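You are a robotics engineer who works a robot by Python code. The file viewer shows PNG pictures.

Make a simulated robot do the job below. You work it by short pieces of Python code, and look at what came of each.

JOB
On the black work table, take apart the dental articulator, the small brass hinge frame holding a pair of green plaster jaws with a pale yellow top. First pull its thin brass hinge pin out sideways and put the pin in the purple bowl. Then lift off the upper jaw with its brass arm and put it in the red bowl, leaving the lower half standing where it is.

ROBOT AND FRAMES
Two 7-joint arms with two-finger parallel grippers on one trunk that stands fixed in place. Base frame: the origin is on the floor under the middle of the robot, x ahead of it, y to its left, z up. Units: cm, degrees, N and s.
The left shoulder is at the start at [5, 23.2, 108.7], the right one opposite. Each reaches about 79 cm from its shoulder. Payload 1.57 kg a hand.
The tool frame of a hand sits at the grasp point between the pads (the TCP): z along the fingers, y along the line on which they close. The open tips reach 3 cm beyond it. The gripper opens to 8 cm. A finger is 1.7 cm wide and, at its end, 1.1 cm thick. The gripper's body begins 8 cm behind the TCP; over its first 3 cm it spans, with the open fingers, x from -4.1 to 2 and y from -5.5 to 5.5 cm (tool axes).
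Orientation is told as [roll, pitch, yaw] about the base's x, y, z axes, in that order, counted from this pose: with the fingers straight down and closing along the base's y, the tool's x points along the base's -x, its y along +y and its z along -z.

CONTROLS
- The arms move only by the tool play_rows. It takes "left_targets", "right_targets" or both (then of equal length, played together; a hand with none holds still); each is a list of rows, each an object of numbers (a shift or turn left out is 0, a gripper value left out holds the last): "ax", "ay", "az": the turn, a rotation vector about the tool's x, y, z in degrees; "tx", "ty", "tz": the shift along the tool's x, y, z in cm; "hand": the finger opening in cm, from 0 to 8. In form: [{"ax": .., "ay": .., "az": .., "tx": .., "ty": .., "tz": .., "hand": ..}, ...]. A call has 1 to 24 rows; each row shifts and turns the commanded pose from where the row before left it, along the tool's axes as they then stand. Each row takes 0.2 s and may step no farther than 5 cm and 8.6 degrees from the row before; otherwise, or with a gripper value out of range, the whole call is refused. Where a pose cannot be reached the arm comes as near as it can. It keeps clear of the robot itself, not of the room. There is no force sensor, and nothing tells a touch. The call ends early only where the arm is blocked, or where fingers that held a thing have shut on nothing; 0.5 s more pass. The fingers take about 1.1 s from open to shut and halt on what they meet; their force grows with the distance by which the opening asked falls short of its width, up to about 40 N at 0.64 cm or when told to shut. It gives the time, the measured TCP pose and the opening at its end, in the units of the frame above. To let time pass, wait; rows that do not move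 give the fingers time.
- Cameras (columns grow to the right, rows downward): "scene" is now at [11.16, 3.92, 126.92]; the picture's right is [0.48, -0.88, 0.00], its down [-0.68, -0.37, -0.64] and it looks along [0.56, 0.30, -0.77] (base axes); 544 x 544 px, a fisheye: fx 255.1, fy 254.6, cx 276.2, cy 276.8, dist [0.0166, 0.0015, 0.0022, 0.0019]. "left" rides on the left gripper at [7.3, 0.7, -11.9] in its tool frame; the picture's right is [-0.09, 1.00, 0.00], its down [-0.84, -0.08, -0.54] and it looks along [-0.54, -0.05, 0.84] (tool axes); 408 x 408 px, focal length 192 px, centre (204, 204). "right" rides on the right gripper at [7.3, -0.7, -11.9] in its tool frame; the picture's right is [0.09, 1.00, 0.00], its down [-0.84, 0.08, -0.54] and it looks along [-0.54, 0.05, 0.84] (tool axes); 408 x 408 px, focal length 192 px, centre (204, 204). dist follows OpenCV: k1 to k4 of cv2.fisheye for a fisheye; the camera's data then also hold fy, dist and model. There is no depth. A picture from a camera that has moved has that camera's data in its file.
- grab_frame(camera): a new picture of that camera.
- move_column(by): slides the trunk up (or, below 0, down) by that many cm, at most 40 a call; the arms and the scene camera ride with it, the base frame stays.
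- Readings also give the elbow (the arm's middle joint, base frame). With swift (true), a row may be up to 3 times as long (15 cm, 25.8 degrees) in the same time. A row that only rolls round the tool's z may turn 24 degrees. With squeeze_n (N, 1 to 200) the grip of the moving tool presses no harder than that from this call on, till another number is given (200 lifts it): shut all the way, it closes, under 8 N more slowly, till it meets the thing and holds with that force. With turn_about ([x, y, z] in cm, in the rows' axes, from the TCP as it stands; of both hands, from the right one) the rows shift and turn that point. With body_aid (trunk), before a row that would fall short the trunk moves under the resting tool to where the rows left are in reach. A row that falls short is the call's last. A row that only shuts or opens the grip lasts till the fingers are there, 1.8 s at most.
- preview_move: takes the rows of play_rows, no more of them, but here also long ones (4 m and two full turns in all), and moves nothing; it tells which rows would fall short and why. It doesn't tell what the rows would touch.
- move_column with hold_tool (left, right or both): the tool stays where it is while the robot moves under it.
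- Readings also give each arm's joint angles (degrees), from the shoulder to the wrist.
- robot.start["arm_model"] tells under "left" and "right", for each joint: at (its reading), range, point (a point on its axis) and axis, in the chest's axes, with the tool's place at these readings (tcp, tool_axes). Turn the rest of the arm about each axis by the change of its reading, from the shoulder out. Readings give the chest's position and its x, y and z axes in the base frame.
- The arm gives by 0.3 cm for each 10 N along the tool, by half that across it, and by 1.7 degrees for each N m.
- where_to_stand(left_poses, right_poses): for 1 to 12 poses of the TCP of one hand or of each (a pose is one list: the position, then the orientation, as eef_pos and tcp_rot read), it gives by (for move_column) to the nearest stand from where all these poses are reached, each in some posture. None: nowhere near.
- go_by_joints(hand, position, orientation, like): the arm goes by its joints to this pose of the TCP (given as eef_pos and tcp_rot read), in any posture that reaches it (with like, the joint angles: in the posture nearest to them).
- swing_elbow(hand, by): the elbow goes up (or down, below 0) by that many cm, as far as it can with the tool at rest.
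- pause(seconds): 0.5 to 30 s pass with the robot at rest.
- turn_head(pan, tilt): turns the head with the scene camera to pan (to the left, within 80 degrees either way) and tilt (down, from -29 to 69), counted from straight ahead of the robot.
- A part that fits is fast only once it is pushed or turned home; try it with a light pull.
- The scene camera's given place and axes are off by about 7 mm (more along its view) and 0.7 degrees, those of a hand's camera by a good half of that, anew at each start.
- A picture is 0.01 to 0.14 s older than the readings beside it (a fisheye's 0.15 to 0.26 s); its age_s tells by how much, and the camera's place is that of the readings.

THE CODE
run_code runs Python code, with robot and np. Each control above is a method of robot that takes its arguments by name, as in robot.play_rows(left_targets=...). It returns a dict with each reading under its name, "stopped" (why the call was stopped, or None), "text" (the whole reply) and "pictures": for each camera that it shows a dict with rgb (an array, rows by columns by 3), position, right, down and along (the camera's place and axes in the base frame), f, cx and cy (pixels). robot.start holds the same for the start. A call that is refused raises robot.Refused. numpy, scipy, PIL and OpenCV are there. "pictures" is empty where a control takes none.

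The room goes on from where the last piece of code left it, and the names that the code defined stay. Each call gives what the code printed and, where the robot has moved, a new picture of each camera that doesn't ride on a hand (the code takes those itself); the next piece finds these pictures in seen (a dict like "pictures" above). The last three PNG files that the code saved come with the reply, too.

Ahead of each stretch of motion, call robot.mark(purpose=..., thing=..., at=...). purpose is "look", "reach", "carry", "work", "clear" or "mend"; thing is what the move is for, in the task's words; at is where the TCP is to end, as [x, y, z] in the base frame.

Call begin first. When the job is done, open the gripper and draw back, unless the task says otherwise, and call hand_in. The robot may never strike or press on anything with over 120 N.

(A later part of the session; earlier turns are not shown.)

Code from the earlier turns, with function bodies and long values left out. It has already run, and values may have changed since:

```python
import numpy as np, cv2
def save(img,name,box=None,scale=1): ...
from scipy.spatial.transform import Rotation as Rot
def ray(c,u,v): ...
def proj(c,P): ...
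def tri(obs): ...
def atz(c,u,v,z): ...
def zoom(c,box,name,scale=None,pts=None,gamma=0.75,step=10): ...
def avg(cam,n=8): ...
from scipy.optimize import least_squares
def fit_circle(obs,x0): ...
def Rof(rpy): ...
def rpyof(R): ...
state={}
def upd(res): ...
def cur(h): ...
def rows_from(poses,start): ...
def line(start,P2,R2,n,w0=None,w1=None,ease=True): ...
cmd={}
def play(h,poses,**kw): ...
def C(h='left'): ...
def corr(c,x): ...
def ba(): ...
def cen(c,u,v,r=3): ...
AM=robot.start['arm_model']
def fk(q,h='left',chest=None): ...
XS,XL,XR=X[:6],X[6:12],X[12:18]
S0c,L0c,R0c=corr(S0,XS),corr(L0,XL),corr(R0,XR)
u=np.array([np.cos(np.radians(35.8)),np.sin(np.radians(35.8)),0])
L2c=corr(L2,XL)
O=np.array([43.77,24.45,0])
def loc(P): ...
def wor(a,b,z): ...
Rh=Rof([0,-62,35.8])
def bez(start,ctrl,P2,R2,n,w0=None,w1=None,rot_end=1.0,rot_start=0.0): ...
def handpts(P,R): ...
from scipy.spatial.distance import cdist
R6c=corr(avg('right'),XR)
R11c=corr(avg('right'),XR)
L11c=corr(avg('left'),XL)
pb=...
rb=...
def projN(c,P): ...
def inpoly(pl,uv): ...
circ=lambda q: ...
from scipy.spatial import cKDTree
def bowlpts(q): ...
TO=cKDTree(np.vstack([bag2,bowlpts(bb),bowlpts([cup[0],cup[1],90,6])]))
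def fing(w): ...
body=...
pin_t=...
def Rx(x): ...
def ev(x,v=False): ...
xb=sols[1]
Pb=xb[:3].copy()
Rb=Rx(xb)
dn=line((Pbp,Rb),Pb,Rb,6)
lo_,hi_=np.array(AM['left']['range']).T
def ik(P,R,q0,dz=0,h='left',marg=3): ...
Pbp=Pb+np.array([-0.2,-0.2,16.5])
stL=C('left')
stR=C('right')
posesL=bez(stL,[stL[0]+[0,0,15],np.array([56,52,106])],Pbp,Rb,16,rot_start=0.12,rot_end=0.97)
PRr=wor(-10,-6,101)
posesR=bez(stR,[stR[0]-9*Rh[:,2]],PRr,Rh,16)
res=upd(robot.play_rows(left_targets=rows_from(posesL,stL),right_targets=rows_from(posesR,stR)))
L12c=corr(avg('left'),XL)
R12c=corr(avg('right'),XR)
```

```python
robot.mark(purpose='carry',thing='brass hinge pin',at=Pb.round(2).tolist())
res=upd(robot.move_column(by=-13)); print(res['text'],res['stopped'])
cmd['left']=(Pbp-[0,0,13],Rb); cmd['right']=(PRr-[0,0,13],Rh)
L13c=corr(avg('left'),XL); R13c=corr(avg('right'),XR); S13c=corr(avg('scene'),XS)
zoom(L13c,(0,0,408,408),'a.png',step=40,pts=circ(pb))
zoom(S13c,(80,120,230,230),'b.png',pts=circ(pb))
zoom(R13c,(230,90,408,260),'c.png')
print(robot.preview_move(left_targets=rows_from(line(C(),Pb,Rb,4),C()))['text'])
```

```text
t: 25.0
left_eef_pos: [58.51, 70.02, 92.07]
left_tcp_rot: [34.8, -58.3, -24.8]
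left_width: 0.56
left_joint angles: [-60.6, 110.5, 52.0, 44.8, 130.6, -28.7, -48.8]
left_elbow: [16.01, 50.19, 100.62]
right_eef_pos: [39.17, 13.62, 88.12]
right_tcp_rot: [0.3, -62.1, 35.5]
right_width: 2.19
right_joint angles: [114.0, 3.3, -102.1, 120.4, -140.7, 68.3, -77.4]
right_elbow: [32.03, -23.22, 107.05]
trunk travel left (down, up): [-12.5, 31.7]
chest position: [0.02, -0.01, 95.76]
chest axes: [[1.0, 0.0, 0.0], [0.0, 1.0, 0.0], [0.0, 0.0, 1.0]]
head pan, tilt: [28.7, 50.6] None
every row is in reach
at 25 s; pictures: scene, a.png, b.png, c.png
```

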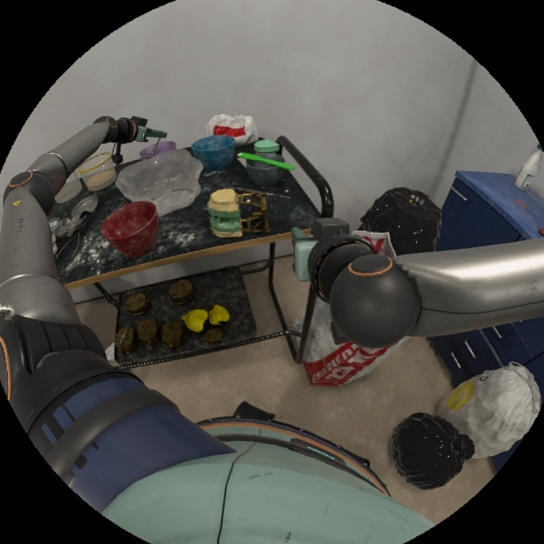

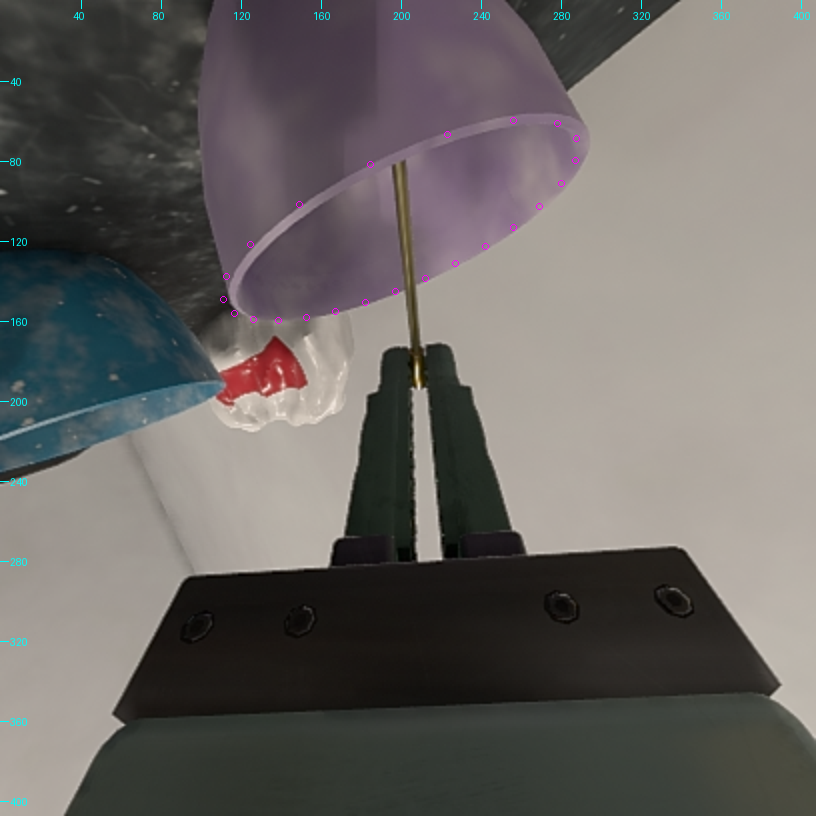

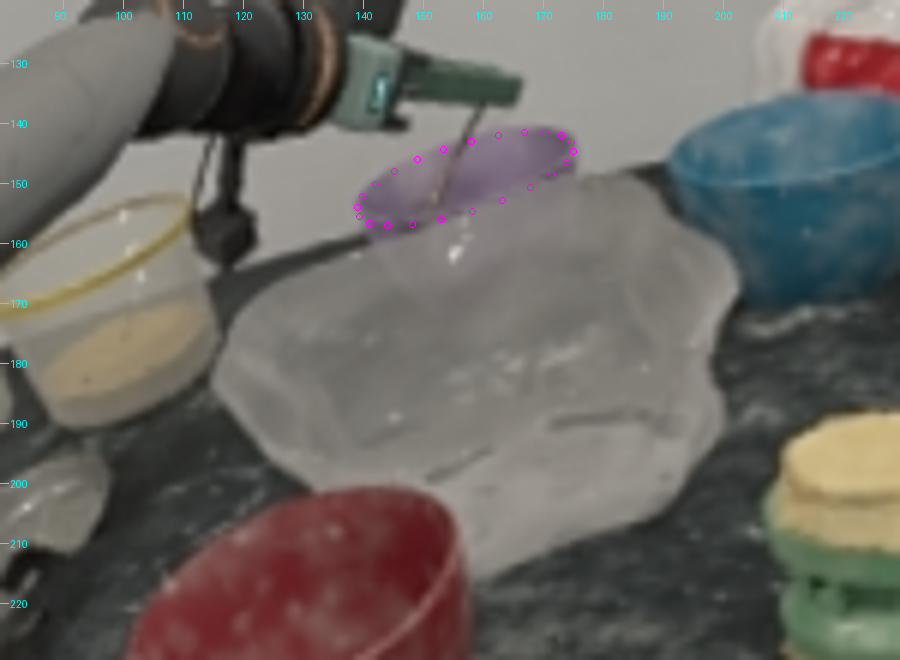

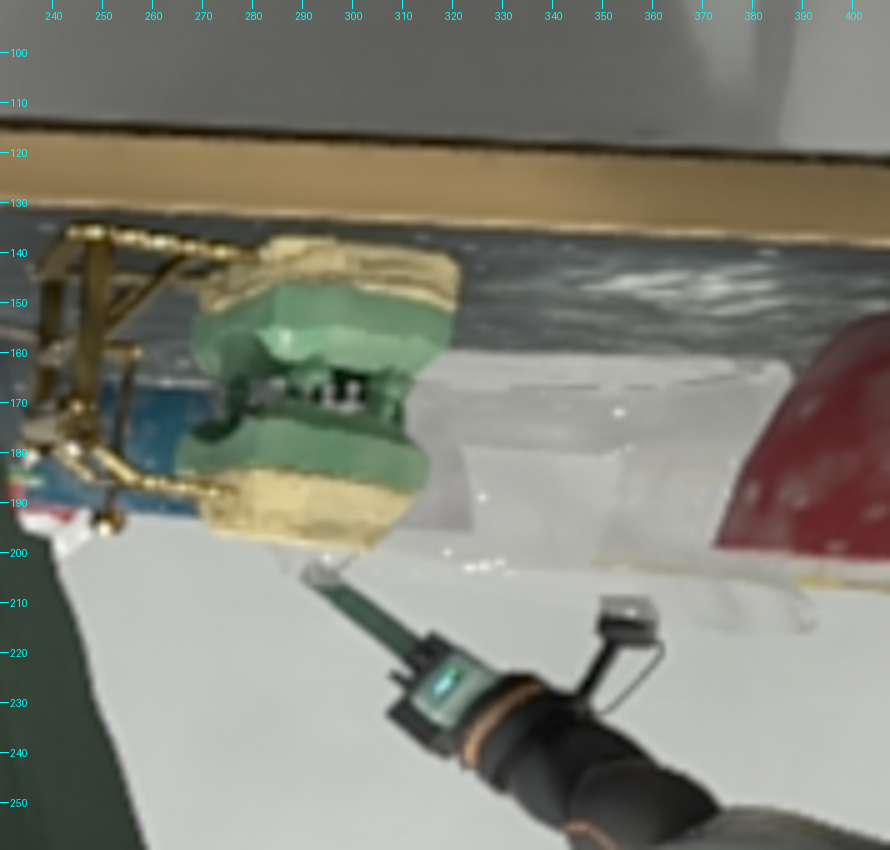

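```python
pb2,e=fit_circle([(S0c,[(149.5,187.5),(156,180),(177,174.5),(183.3,179.5),(178,185.5),(167,190.7),(156,192.2)]),(L13c,[(114,148),(130,118),(160,95),(200,77),(240,60),(275,57),(294,70),(278,97),(240,124),(190,147),(140,159.5)]),(L12c,[(80,2),(100,13),(125,18),(150,13),(170,1)])],pb); print(pb2,e)
TB=cKDTree(bowlpts(pb2))
Pb2=Pb+np.r_[pb2[:2]-pb[:2],0]; ev(np.r_[Pb2,xb[3:]],True)
if np.linalg.norm(pb2[:3]-pb[:3])<1:
    robot.mark(purpose='carry',thing='brass hinge pin',at=Pb2.round(2).tolist())
    res=play('left',line(C(),Pb2,Rb,4))
    L14c=corr(avg('left',3),XL); zoom(L14c,(0,0,408,408),'a.png',step=40,pts=circ(pb2))
    if not res['stopped'] and np.linalg.norm(cur('left')[0]-Pb2)<0.8:
        robot.mark(purpose='clear',thing='brass hinge pin',at=Pb2.round(2).tolist())
        res=play('left',[(Pb2,Rb,2.0),(Pb2,Rb,None)])
        L15c=corr(avg('left',3),XL); zoom(L15c,(0,0,408,408),'b.png',step=40,pts=circ(pb2))
    S15c=corr(avg('scene'),XS); zoom(S15c,(80,120,230,230),'c.png',pts=circ(pb2))
```

```text
[58.12 71.79 87.06  5.95] [ 0.02 -0.02  0.09  0.2  -0.04 -0.1  -0.08  0.04  0.02  0.02 -0.19  0.04
  0.01  0.09  0.22 -0.03 -0.29  0.21  0.02  0.03 -0.01 -0.1  -0.14]
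[58.7 70.5 88.5 64.4 14.4 19.2] bowl 1.4 others 1.8 pin 0.9 reach 56.5 ends [61.2 70.9 88.2] [55.  72.3 81.7]
t: 26.1
left_eef_pos: [58.68, 70.53, 88.43]
left_tcp_rot: [34.8, -58.4, -24.7]
left_width: 0.56
left_joint angles: [-67.6, 110.8, 53.4, 43.0, 139.9, -25.3, -56.5]
left_elbow: [16.43, 50.32, 99.09]
right_eef_pos: [39.15, 13.61, 88.12]
right_tcp_rot: [0.3, -62.2, 35.6]
right_width: 2.19
right_joint angles: [114.0, 3.4, -102.1, 120.4, -140.7, 68.3, -77.4]
right_elbow: [32.03, -23.22, 107.05]
left joints allow a turn about the tool's z of: [110.0, -240.0]
trunk travel left (down, up): [-12.5, 31.7]
chest position: [0.02, -0.01, 95.76]
chest axes: [[1.0, 0.0, 0.0], [0.0, 1.0, 0.0], [0.0, 0.0, 1.0]]
head pan, tilt: [28.7, 50.6]
t: 26.9
left_eef_pos: [58.7, 70.5, 88.44]
left_tcp_rot: [34.8, -58.4, -24.7]
left_width: 1.94
left_joint angles: [-67.6, 110.8, 53.4, 43.0, 139.9, -25.3, -56.5]
left_elbow: [16.69, 50.0, 99.24]
right_eef_pos: [39.15, 13.61, 88.11]
right_tcp_rot: [0.3, -62.2, 35.6]
right_width: 2.19
right_joint angles: [113.9, 3.3, -102.1, 120.4, -140.7, 68.4, -77.4]
right_elbow: [32.03, -23.22, 107.05]
left joints allow a turn about the tool's z of: [110.0, -240.0]
trunk travel left (down, up): [-12.5, 31.7]
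chest position: [0.02, -0.01, 95.76]
chest axes: [[1.0, 0.0, 0.0], [0.0, 1.0, 0.0], [0.0, 0.0, 1.0]]
head pan, tilt: [28.7, 50.6]
at 27 s; pictures: scene, a.png, b.png, c.png
```

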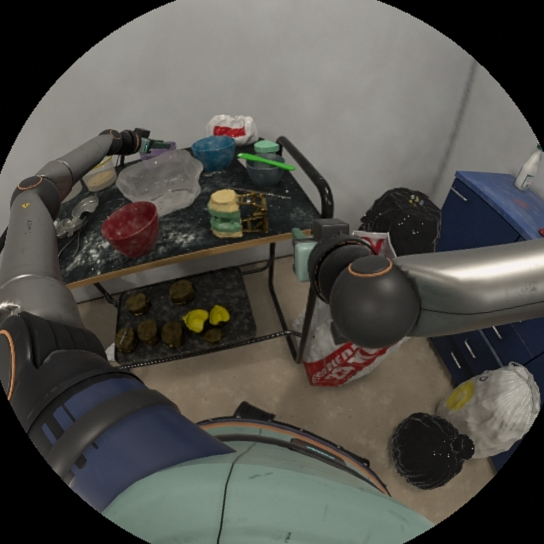

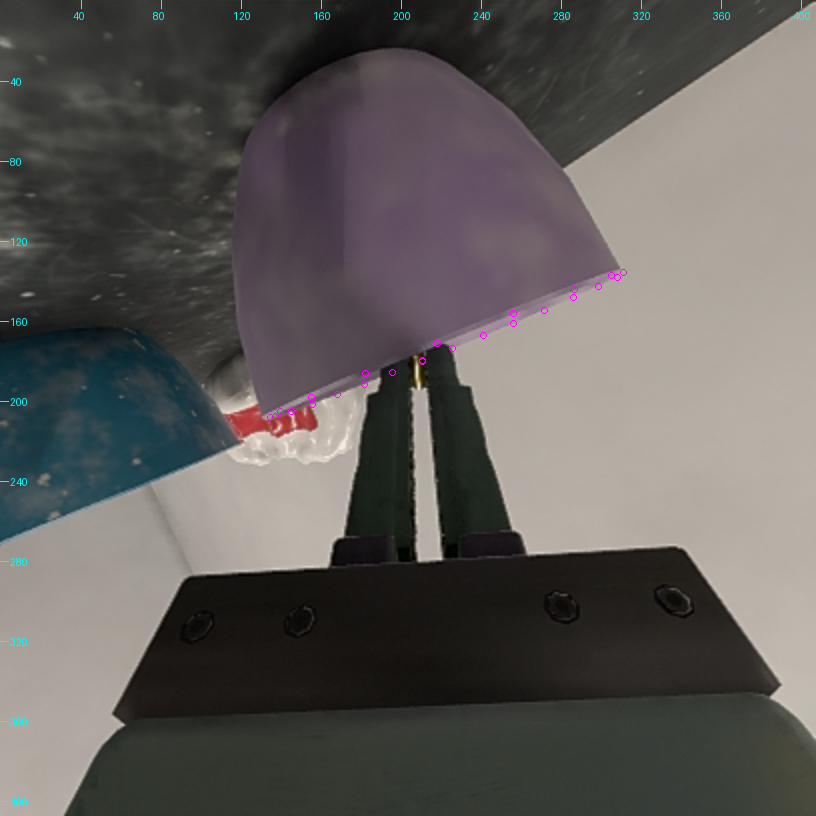

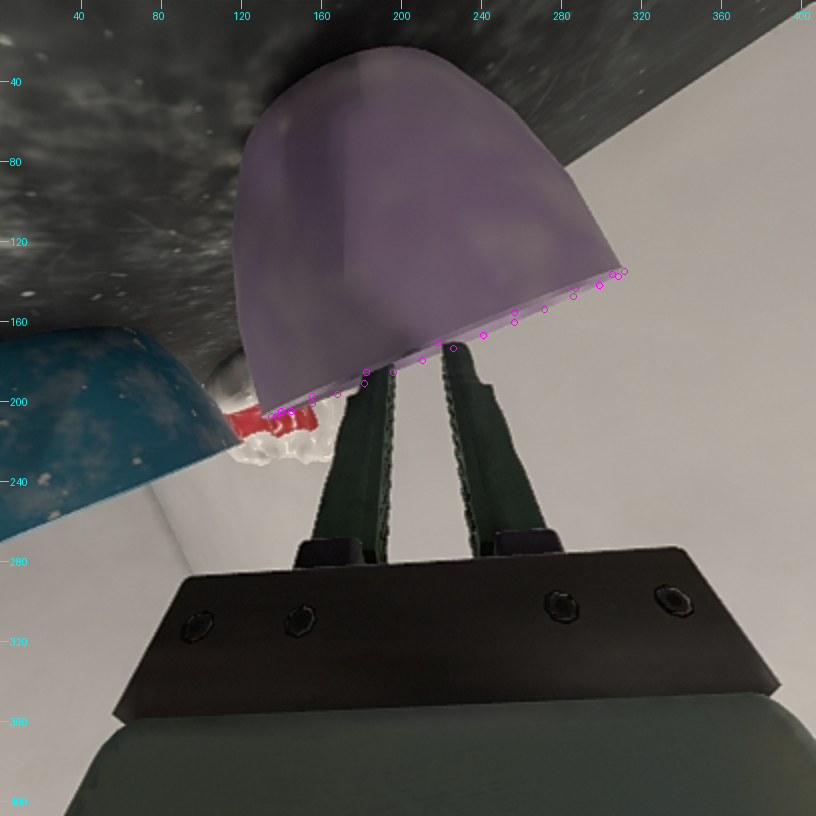

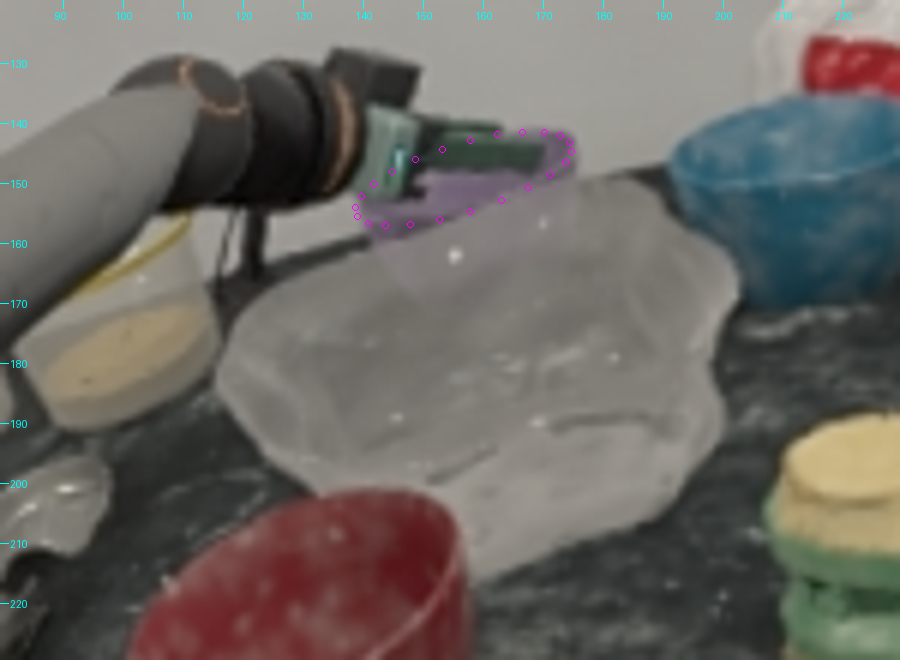

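```python
# upper green band outline from earlier close views (frame then at its first place)
for uv in [(284,73),(316,60),(364,65),(393,93),(272,169)]: print('L2',uv,loc(atz(L2c,*uv,85.3)),loc(atz(L2c,*uv,86.3)))
for uv in [(292,41),(328,49),(349,44)]: print('L11',uv,loc(atz(L11c,*uv,86.3)))
def ata(c,uu,v_,a):
    o,d=ray(c,uu,v_); t=(a-(o-O)@u)/(d@u); return loc(o+t*d)
for uv in [(272,181),(272,195),(300,186),(300,198),(280,215),(275,168),(290,150)]: print('R11',uv,ata(R11c,*uv,0.7))
Rj=Rof([0,28,-54.2]); print(Rj.round(2))
Tjp=wor(3.8,5.0,93.5)
Pv=np.array([55,66,104]); Rv=Rof([22,-28,-22])
p1=bez(C(),[C()[0]+[0,0,10]],Pv,Rv,8,2.0,4.0,rot_start=0.1)
p2=bez((Pv,Rv),[np.array([47,42,106])],Tjp,Rj,14,4.0,8.0)
print(robot.preview_move(left_targets=rows_from(p1+p2,C()))['text'])
for q in p1+p2:
    P,R=q[0],q[1]; hb=np.vstack([P+fing(q[2])@R.T,P+body@R.T]); print(P.round(1),TO.query(hb)[0].min().round(1),TB.query(hb)[0].min().round(1),cdist(hb,handpts(*cur('right'))).min().round(1))
def camat(P,R):
    return dict(position=P+R@[7.3,.7,-11.9],right=R@[-.09,1,0],down=R@[-.84,-.08,-.54],along=R@[-.54,-.05,.84],f=192,cx=204,cy=204)
c=camat(Pv,Rv); print(c['position'],proj(c,[58.1,71.8,81]),proj(c,[58.1,71.8,87]))
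```

```text
L2 (284, 73) [ 0.56  4.66 85.3 ] [ 0.28  4.3  86.3 ]
L2 (316, 60) [ 0.15  6.16 85.3 ] [-0.09  5.67 86.3 ]
L2 (364, 65) [ 0.61  8.71 85.3 ] [ 0.33  8.   86.3 ]
L2 (393, 93) [ 2.17 11.07 85.3 ] [ 1.75 10.17 86.3 ]
L2 (272, 169) [ 6.88  5.1  85.3 ] [ 6.07  4.7  86.3 ]
L11 (292, 41) [ 6.44  4.27 86.3 ]
L11 (328, 49) [ 6.89  5.98 86.3 ]
L11 (349, 44) [ 6.8   6.86 86.3 ]
R11 (272, 181) [ 0.7   5.65 84.79]
R11 (272, 195) [ 0.7   5.78 85.97]
R11 (300, 186) [ 0.7   8.12 85.02]
R11 (300, 198) [ 0.7   8.25 86.04]
R11 (280, 215) [ 0.7   6.67 87.64]
R11 (275, 168) [ 0.7   5.78 83.69]
R11 (290, 150) [ 0.7   6.89 82.1 ]
[[-0.52  0.81 -0.27]
 [ 0.72  0.58  0.38]
 [ 0.47 -0.   -0.88]]
left hand would fall short: row 5, 6, 8 (row 5: the arm is stretched; short by 1.5 cm and 3.0 degrees; another posture of the arm reaches the last pose; with body_aid the robot looks for a place from which the rows are in reach)
[58.7 70.5 89.9] 3.0 2.0 44.5
[58.6 70.4 91.9] 4.9 2.9 45.5
[58.4 70.1 94.3] 6.8 4.7 46.7
[57.9 69.5 96.9] 9.0 6.7 47.4
[57.3 68.7 99.3] 11.2 8.8 47.7
[ 56.4  67.8 101.4] 12.4 10.6 47.9
[ 55.6  66.8 103. ] 12.3 12.2 47.7
[ 55.  66. 104.] 12.3 13.3 47.6
[ 54.5  64.4 104.1] 11.4 13.8 46.4
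[ 53.8  62.3 104.2] 10.6 14.6 44.8
[ 52.9  59.7 104.3] 9.8 15.6 42.6
[ 52.   56.9 104.2] 9.8 16.4 40.1
[ 51.   53.8 104. ] 9.9 17.6 36.9
[ 49.9  50.5 103.6] 9.7 19.1 33.4
[ 48.9  47.2 102.9] 9.4 20.9 29.8
[ 47.8  43.9 102. ] 9.1 22.9 26.1
[ 46.9  40.8 100.8] 9.0 24.9 22.6
[46.  38.  99.4] 8.0 26.8 19.4
[45.3 35.6 97.8] 7.3 28.6 16.5
[44.7 33.5 96.2] 7.1 30.1 14.1
[44.2 31.9 94.7] 7.4 31.4 12.1
[43.9 30.7 93.5] 7.9 32.4 10.7
[ 42.68015192  66.86962963 110.54637974] [185.10208696  57.90073896] [200.88622105  80.33044635]
at 27 s; pictures: scene
```

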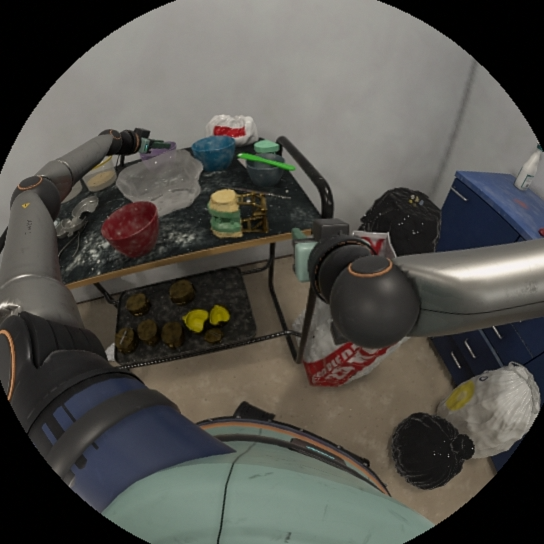

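```python
Tjp=wor(3.55,5.4,93.0)
Pv=np.array([54,63.5,105]); Rv=Rof([26,-36,-25])
p1=bez(C(),[C()[0]+[-0.5,-0.5,10]],Pv,Rv,7,2.0,4.0,rot_start=0.15)
p2=bez((Pv,Rv),[np.array([47,42,106])],Tjp,Rj,14,4.0,8.0)
t=robot.preview_move(left_targets=rows_from(p1+p2,C()))['text']; print(t)
c=camat(Pv,Rv); print(c['position'],proj(c,[58.1,71.8,81]),proj(c,[58.1,71.8,87]))
if t.startswith('every row'):
    robot.mark(purpose='clear',thing='purple bowl',at=Pv.tolist())
    res=play('left',p1)
    L16c=corr(avg('left'),XL); zoom(L16c,(100,0,300,160),'a.png',step=20,pts=circ(pb2))
```

```text
every row is in reach
[ 40.84756653  64.57137748 109.61038438] [191.95606145  19.93597078] [211.60392216  48.27893752]
t: 28.9
left_eef_pos: [53.96, 63.35, 104.9]
left_tcp_rot: [26.0, -36.1, -25.0]
left_width: 3.99
left_joint angles: [-35.5, 126.9, 35.9, 37.1, 121.8, -67.1, -43.5]
left_elbow: [16.98, 46.15, 109.96]
right_eef_pos: [39.16, 13.61, 88.1]
right_tcp_rot: [0.3, -62.2, 35.6]
right_width: 2.19
right_joint angles: [114.0, 3.4, -102.0, 120.4, -140.6, 68.3, -77.5]
right_elbow: [32.03, -23.22, 107.05]
left joints allow a turn about the tool's z of: [130.0, -220.0]
trunk travel left (down, up): [-12.5, 31.7]
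chest position: [0.0, 0.01, 95.71]
chest axes: [[1.0, 0.0, -0.0002], [0.0, 1.0, 0.0], [0.0002, 0.0, 1.0]]
head pan, tilt: [28.7, 50.6]
at 29 s; pictures: scene, a.png
```

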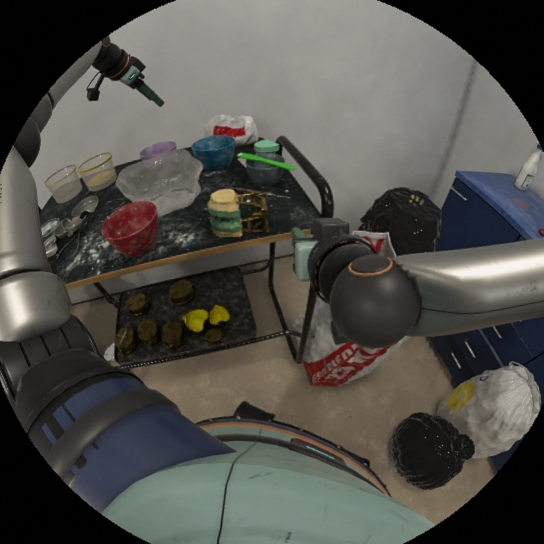

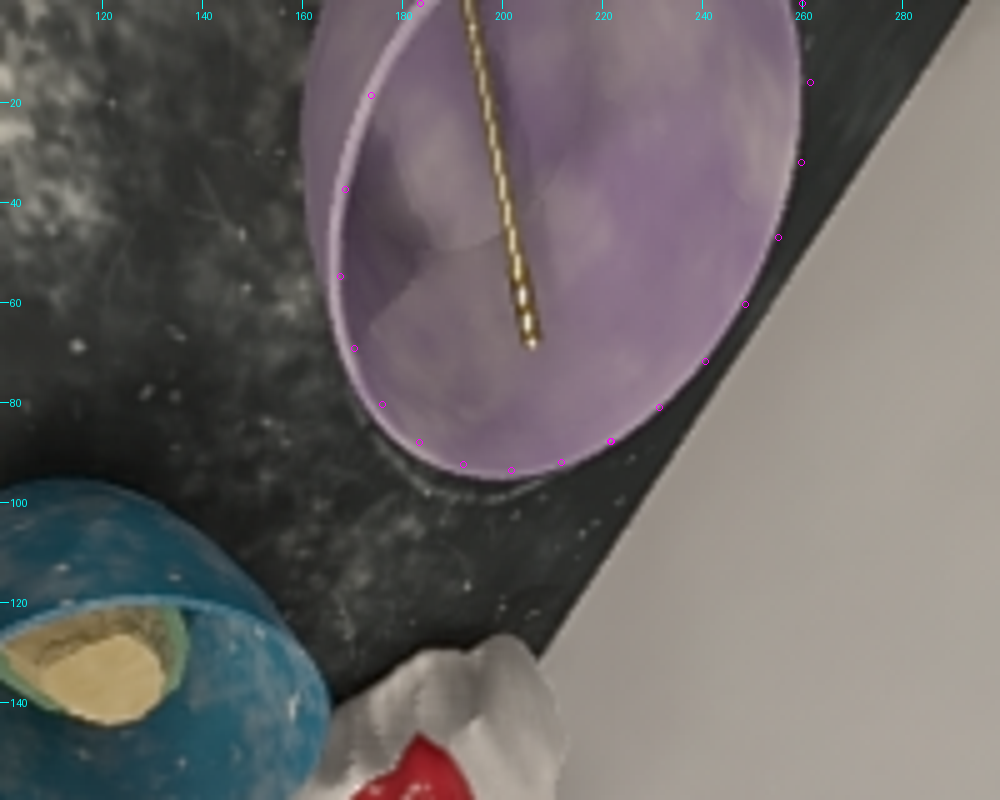

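```python
robot.mark(purpose='reach',thing='upper jaw with its brass arm',at=Tjp.round(2).tolist())
res=play('left',p2)
L17c=corr(avg('left'),XL); R17c=corr(avg('right'),XR); S17c=corr(avg('scene'),XS)
gp=[wor(a,b,86.0) for a in(0,3.5,7) for b in(4,6,8,10)]
zoom(L17c,(110,120,310,320),'a.png',step=10,pts=gp)
zoom(R17c,(220,120,340,240),'b.png',step=10)
print(loc(cur('left')[0]),loc(L17c['position']))
```

```text
t: 32.1
left_eef_pos: [43.27, 30.97, 92.76]
left_tcp_rot: [0.2, 27.8, -54.1]
left_width: 7.86
left_joint angles: [-48.3, 146.6, 53.9, 80.8, 115.3, -113.1, -20.5]
left_elbow: [24.8, 38.07, 111.72]
right_eef_pos: [39.14, 13.62, 88.17]
right_tcp_rot: [0.2, -62.2, 35.6]
right_width: 2.19
right_joint angles: [114.1, 3.4, -102.0, 120.4, -140.5, 68.3, -77.5]
right_elbow: [32.03, -23.22, 107.05]
left joints allow a turn about the tool's z of: [150.0, -190.0]
trunk travel left (down, up): [-12.5, 31.7]
chest position: [-0.03, 0.01, 95.71]
chest axes: [[1.0, 0.0, 0.0003], [0.0, 1.0, 0.0], [-0.0003, 0.0, 1.0]]
head pan, tilt: [28.7, 50.6]
[ 3.41  5.58 92.76] [  3.87   6.36 106.98]
at 32 s; pictures: scene, a.png, b.png
```

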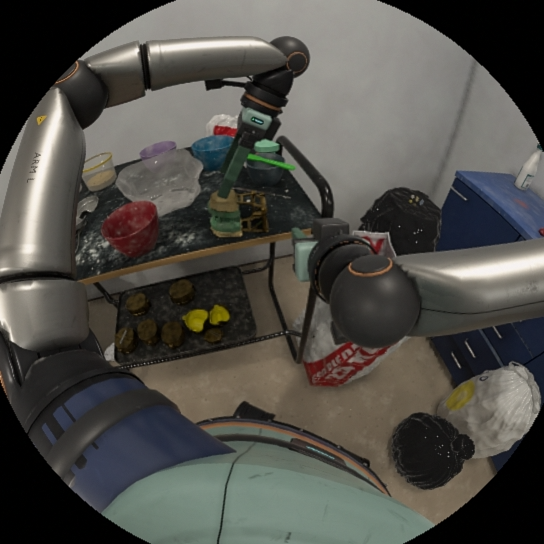

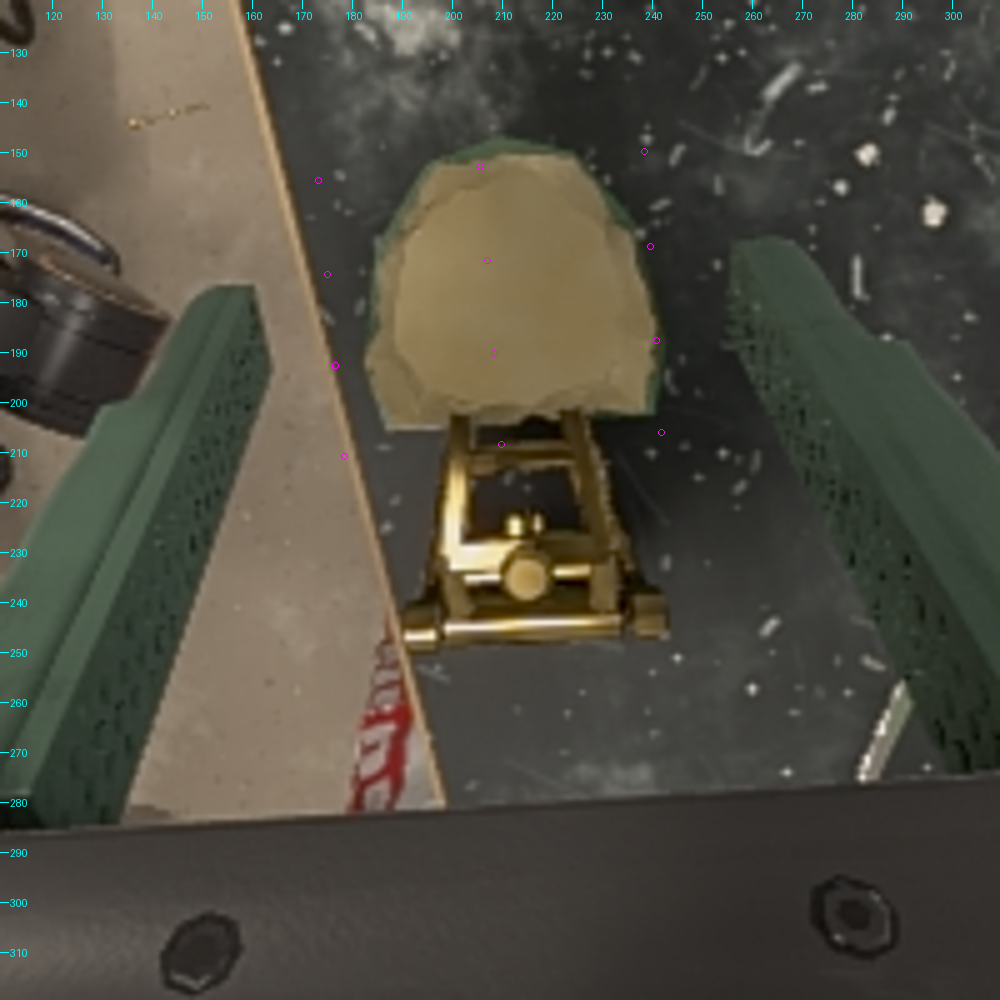

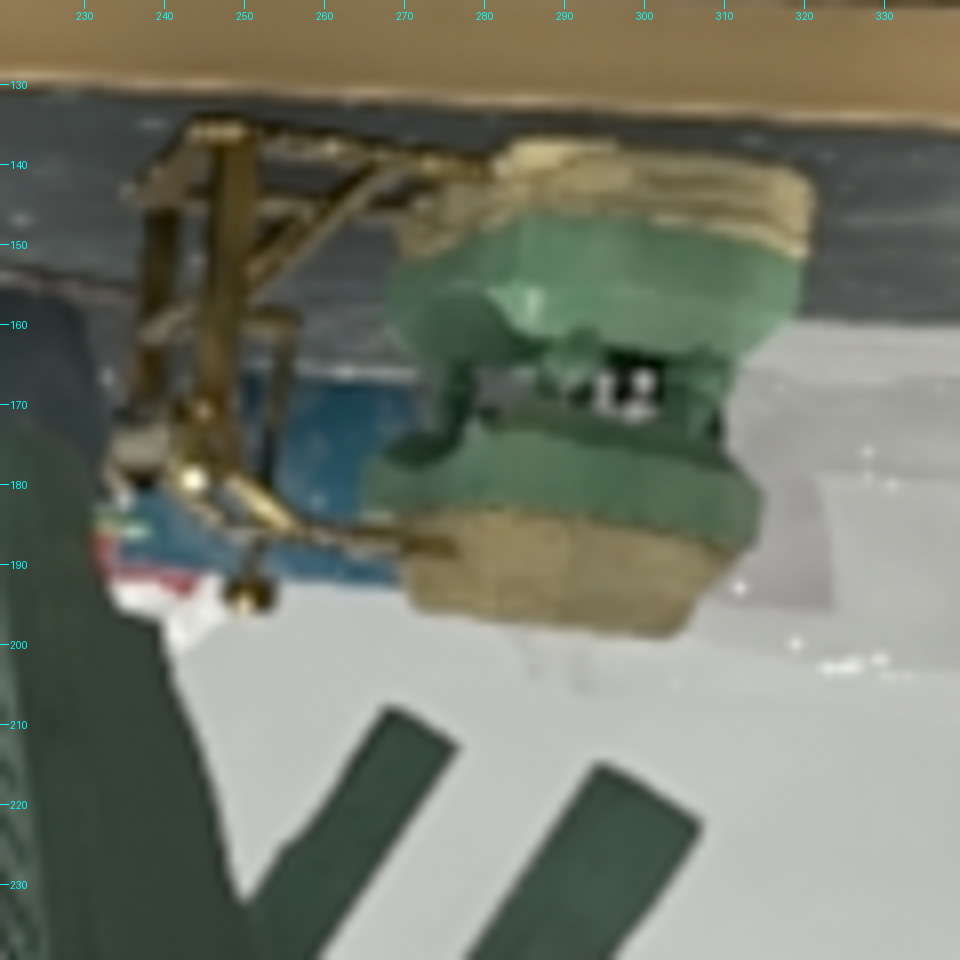

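```python
outl=np.array([loc(atz(L17c,*uv,85.9)) for uv in [(187,205.5),(182.5,191),(184.5,167),(196,152),(210,147),(224,150),(236,164),(242,188),(240,202)]]); print(outl)
print('knuckles',loc(atz(L17c,190,245,85.4)),loc(atz(L17c,243,242.5,85.4)))
def rad_at(c,uv,ctr):
    o,d=ray(c,*uv); dh=d[:2]; t=(ctr[:2]-o[:2])@dh/(dh@dh); P=o+t*d; return round(np.linalg.norm(P[:2]-ctr[:2]),2),round(P[2],2)
print('purple profile',[rad_at(L14c,uv,pb2) for uv in [(310,133),(284,87),(251,52),(222,31),(130,205),(117,150),(117,105),(124,65)]])
print('red profile',[rad_at(R13c,uv,rb) for uv in [(372.5,199),(378,180),(387,165),(397,154)]],[rad_at(R6c,uv,rb) for uv in [(382,204),(390,183),(401,165)]])
rb2,e=fit_circle([(S0c,[(126.5,270),(134,256),(146,248),(160,245.3),(170,250),(174,260),(168,272),(156,281),(142,284),(131,279)]),(L0c,[(264,43.5),(285,52),(295,77),(288,103),(272,120),(254,125.5),(234,116),(224.5,92),(229,68),(243,50)]),(S13c,[(110,213),(124,204),(140,200.7),(152,203),(156.5,211)])],rb);print(rb2,np.abs(e).max(),loc(rb2[:3]))
zoom(L17c,(0,0,408,408),'a.png',step=40,pts=circ(rb2))
zoom(S17c,(85,185,175,275),'b.png',pts=circ(rb2))
```

```text
[[ 1.    4.5  85.9 ]
 [ 0.65  6.13 85.9 ]
 [ 1.1   8.7  85.9 ]
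 [ 2.48 10.19 85.9 ]
 [ 4.02 10.59 85.9 ]
 [ 5.5  10.14 85.9 ]
 [ 6.67  8.55 85.9 ]
 [ 7.15  5.94 85.9 ]
 [ 6.84  4.44 85.9 ]]
knuckles [ 0.87 -0.14 85.4 ] [ 6.96 -0.27 85.4 ]
purple profile [(np.float64(5.94), np.float64(86.89)), (np.float64(5.5), np.float64(84.05)), (np.float64(4.55), np.float64(81.33)), (np.float64(3.47), np.float64(79.2)), (np.float64(6.13), np.float64(86.77)), (np.float64(5.54), np.float64(83.42)), (np.float64(4.48), np.float64(80.67)), (np.float64(3.1), np.float64(78.24))]
red profile [(np.float64(6.03), np.float64(87.0)), (np.float64(5.73), np.float64(83.93)), (np.float64(4.96), np.float64(81.57)), (np.float64(4.04), np.float64(79.91))] [(np.float64(6.11), np.float64(86.91)), (np.float64(5.71), np.float64(84.34)), (np.float64(5.03), np.float64(82.21))]
[29.37 46.4  87.61  5.94] 0.56 [ 1.16 26.23 87.61]
at 32 s; pictures: a.png, b.png
```

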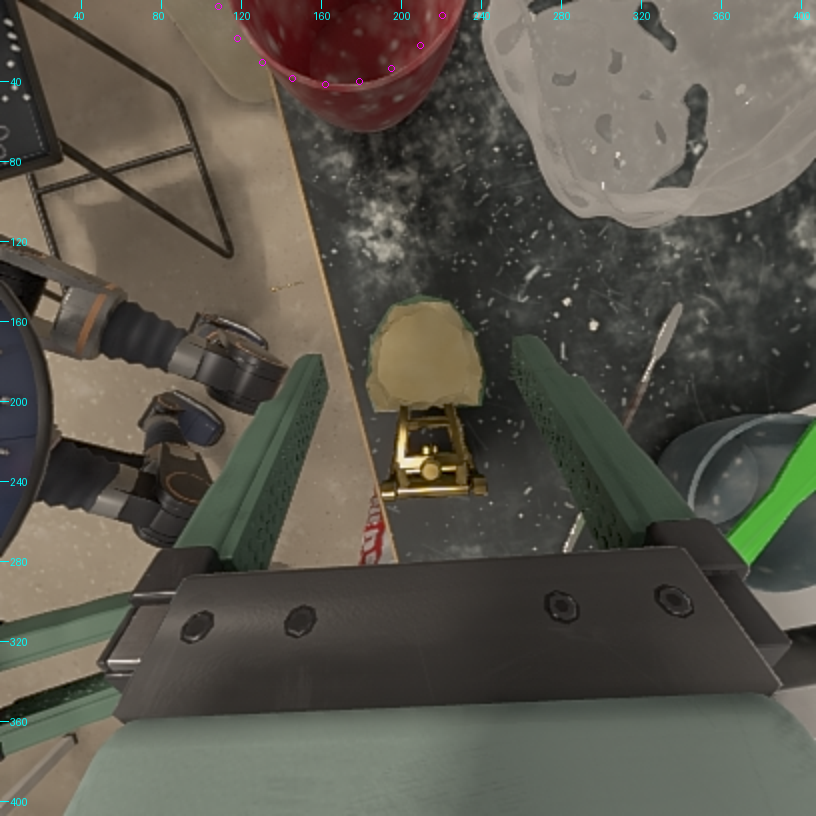

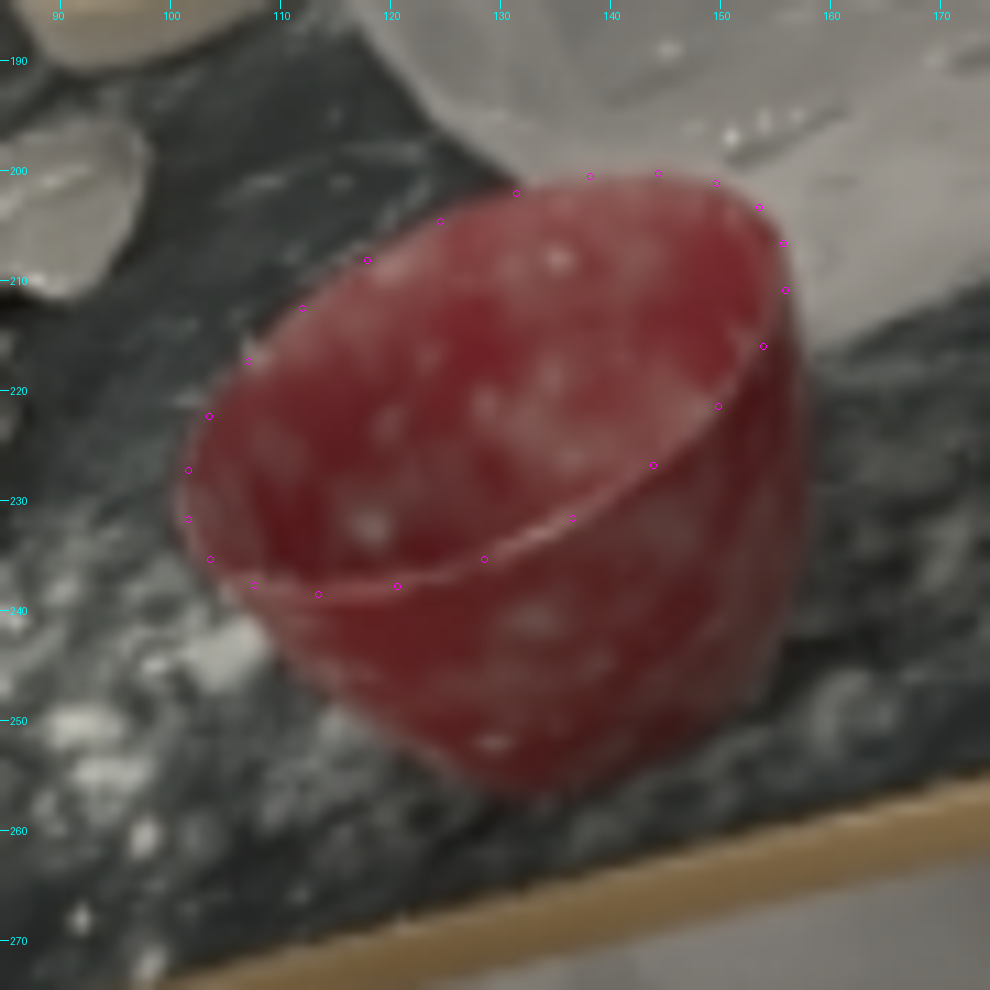

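```python
Rj=Rof([0,28,-55.3]); Gj=wor(3.92,6.1,85.55); Tj=Gj-2.1*Rj[:,2]
robot.mark(purpose='reach',thing='upper jaw with its brass arm',at=Tj.round(2).tolist())
res=play('left',line(C(),Tj,Rj,5))
L18c=corr(avg('left'),XL); R18c=corr(avg('right'),XR)
zoom(L18c,(110,110,310,310),'a.png',step=10)
zoom(R18c,(220,120,340,240),'b.png',step=10)
print(loc(cur('left')[0]),loc(Tj))
```

```text
t: 33.4
left_eef_pos: [43.87, 30.91, 87.19]
left_tcp_rot: [0.0, 27.9, -55.2]
left_width: 7.86
left_joint angles: [-53.0, 145.9, 51.7, 84.5, 113.0, -106.1, -18.5]
left_elbow: [25.81, 38.27, 109.64]
right_eef_pos: [39.15, 13.61, 88.1]
right_tcp_rot: [0.3, -62.2, 35.6]
right_width: 2.19
right_joint angles: [114.0, 3.4, -102.0, 120.4, -140.6, 68.3, -77.5]
right_elbow: [32.03, -23.22, 107.05]
left joints allow a turn about the tool's z of: [150.0, -190.0]
trunk travel left (down, up): [-12.5, 31.7]
chest position: [-0.01, 0.01, 95.71]
chest axes: [[1.0, 0.0, 0.0], [0.0, 1.0, 0.0], [0.0, 0.0, 1.0]]
head pan, tilt: [28.7, 50.6]
[ 3.86  5.18 87.19] [ 3.9   5.11 87.4 ]
at 33 s; pictures: scene, a.png, b.png
```

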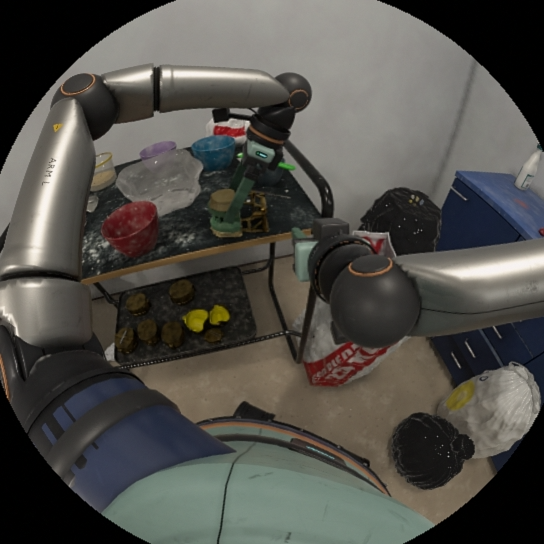

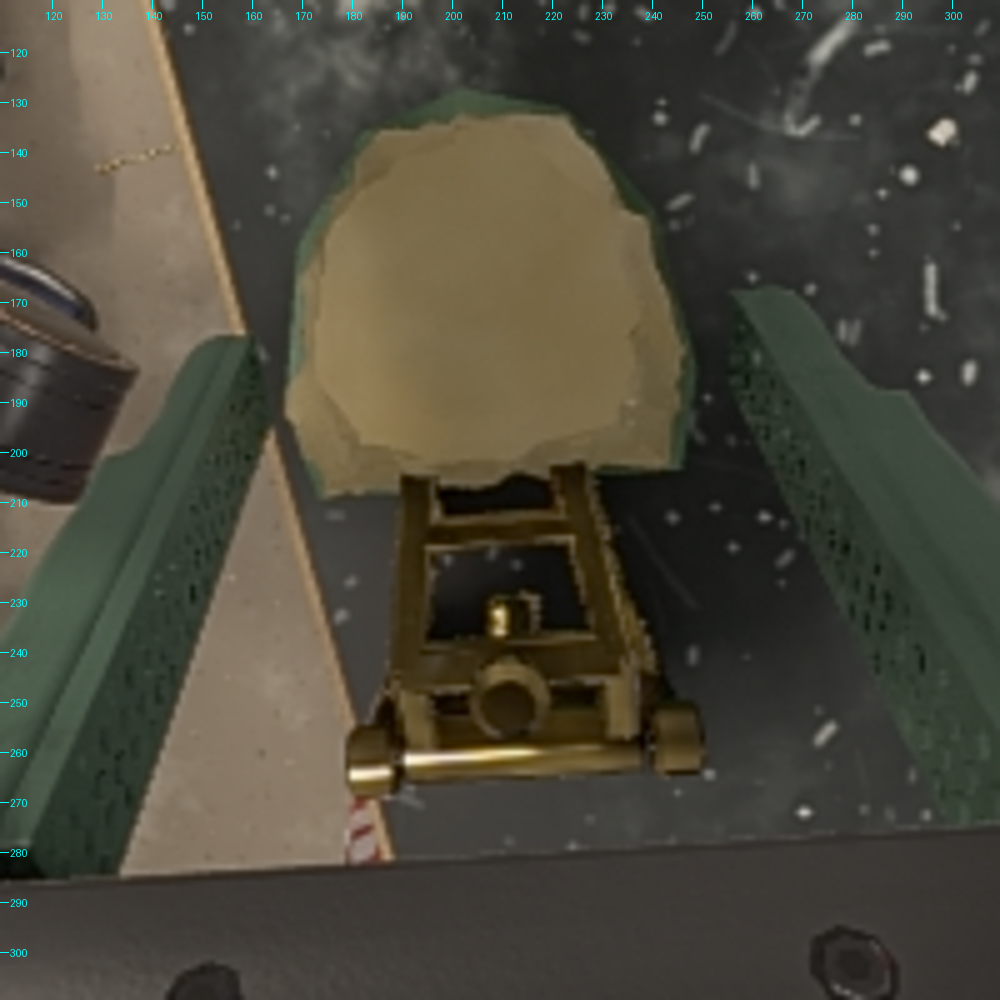

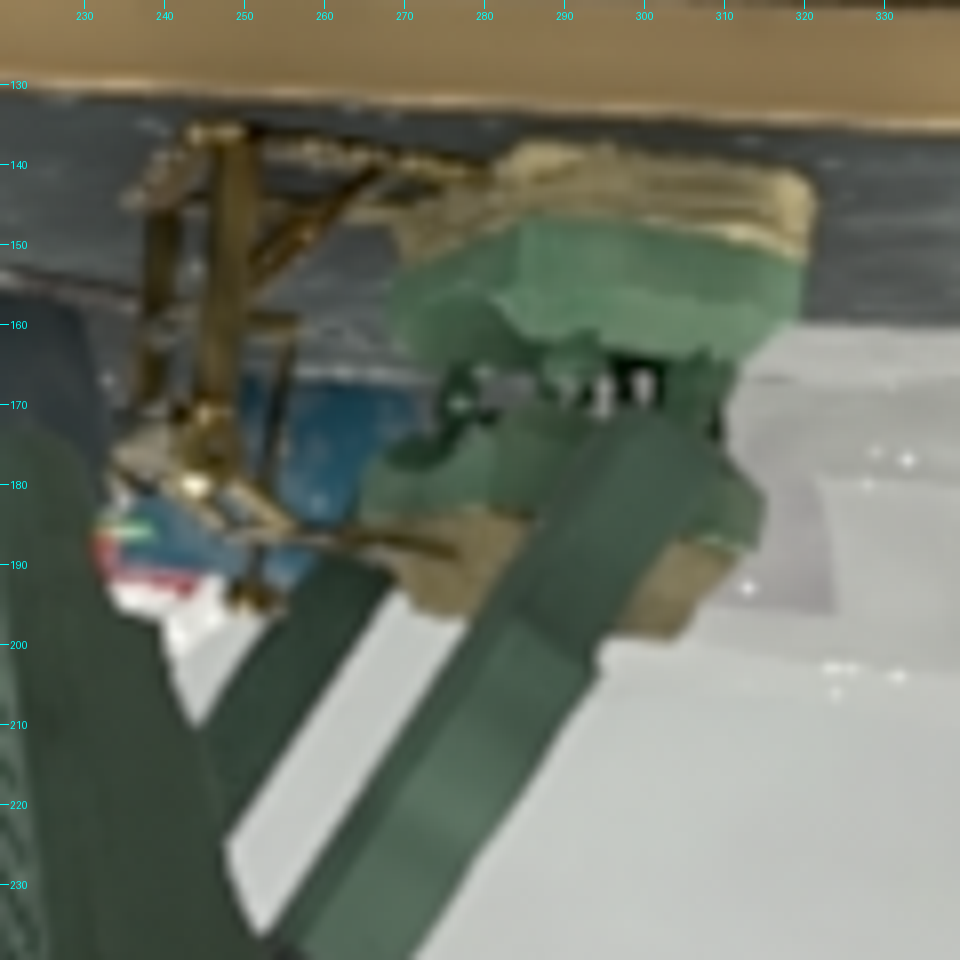

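```python
robot.mark(purpose='carry',thing='upper jaw with its brass arm',at=[29.4,46.8,86.8])
res=play('left',[(Tj,Rj,0.0)],squeeze_n=20)
if 5.8<res['left_width']<7.0:
    res=play('left',line(C(),Tj+[0,0,2.5],Rj,5))
L19c=corr(avg('left'),XL); R19c=corr(avg('right'),XR)
zoom(L19c,(110,110,310,310),'a.png',step=10)
zoom(R19c,(220,120,340,240),'b.png',step=10)
print(loc(cur('left')[0]))
```

```text
t: 34.6
left_eef_pos: [43.7, 30.83, 87.3]
left_tcp_rot: [0.1, 27.9, -55.5]
left_width: 6.44
left_joint angles: [-52.9, 145.9, 51.8, 84.6, 112.9, -106.1, -18.8]
left_elbow: [25.99, 38.7, 109.95]
right_eef_pos: [39.15, 13.61, 88.1]
right_tcp_rot: [0.3, -62.2, 35.6]
right_width: 2.19
right_joint angles: [114.0, 3.4, -102.0, 120.4, -140.6, 68.3, -77.5]
right_elbow: [32.03, -23.22, 107.05]
left joints allow a turn about the tool's z of: [150.0, -190.0]
trunk travel left (down, up): [-12.5, 31.7]
chest position: [-0.01, 0.01, 95.71]
chest axes: [[1.0, 0.0, 0.0], [0.0, 1.0, 0.0], [0.0, 0.0, 1.0]]
head pan, tilt: [28.7, 50.6]
t: 36.1
left_eef_pos: [43.82, 30.91, 89.83]
left_tcp_rot: [0.1, 27.8, -55.5]
left_width: 6.53
left_joint angles: [-50.6, 146.4, 52.3, 82.8, 114.1, -108.9, -20.4]
left_elbow: [25.49, 38.4, 110.88]
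right_eef_pos: [39.15, 13.61, 88.1]
right_tcp_rot: [0.3, -62.2, 35.6]
right_width: 2.19
right_joint angles: [114.0, 3.4, -102.0, 120.4, -140.6, 68.3, -77.5]
right_elbow: [32.19, -23.11, 107.42]
left joints allow a turn about the tool's z of: [150.0, -190.0]
trunk travel left (down, up): [-12.5, 31.7]
chest position: [-0.01, 0.01, 95.71]
chest axes: [[1.0, 0.0, 0.0], [0.0, 1.0, 0.0], [0.0, 0.0, 1.0]]
head pan, tilt: [28.7, 50.6]
[ 3.82  5.21 89.83]
at 37 s; pictures: scene, a.png, b.png
```

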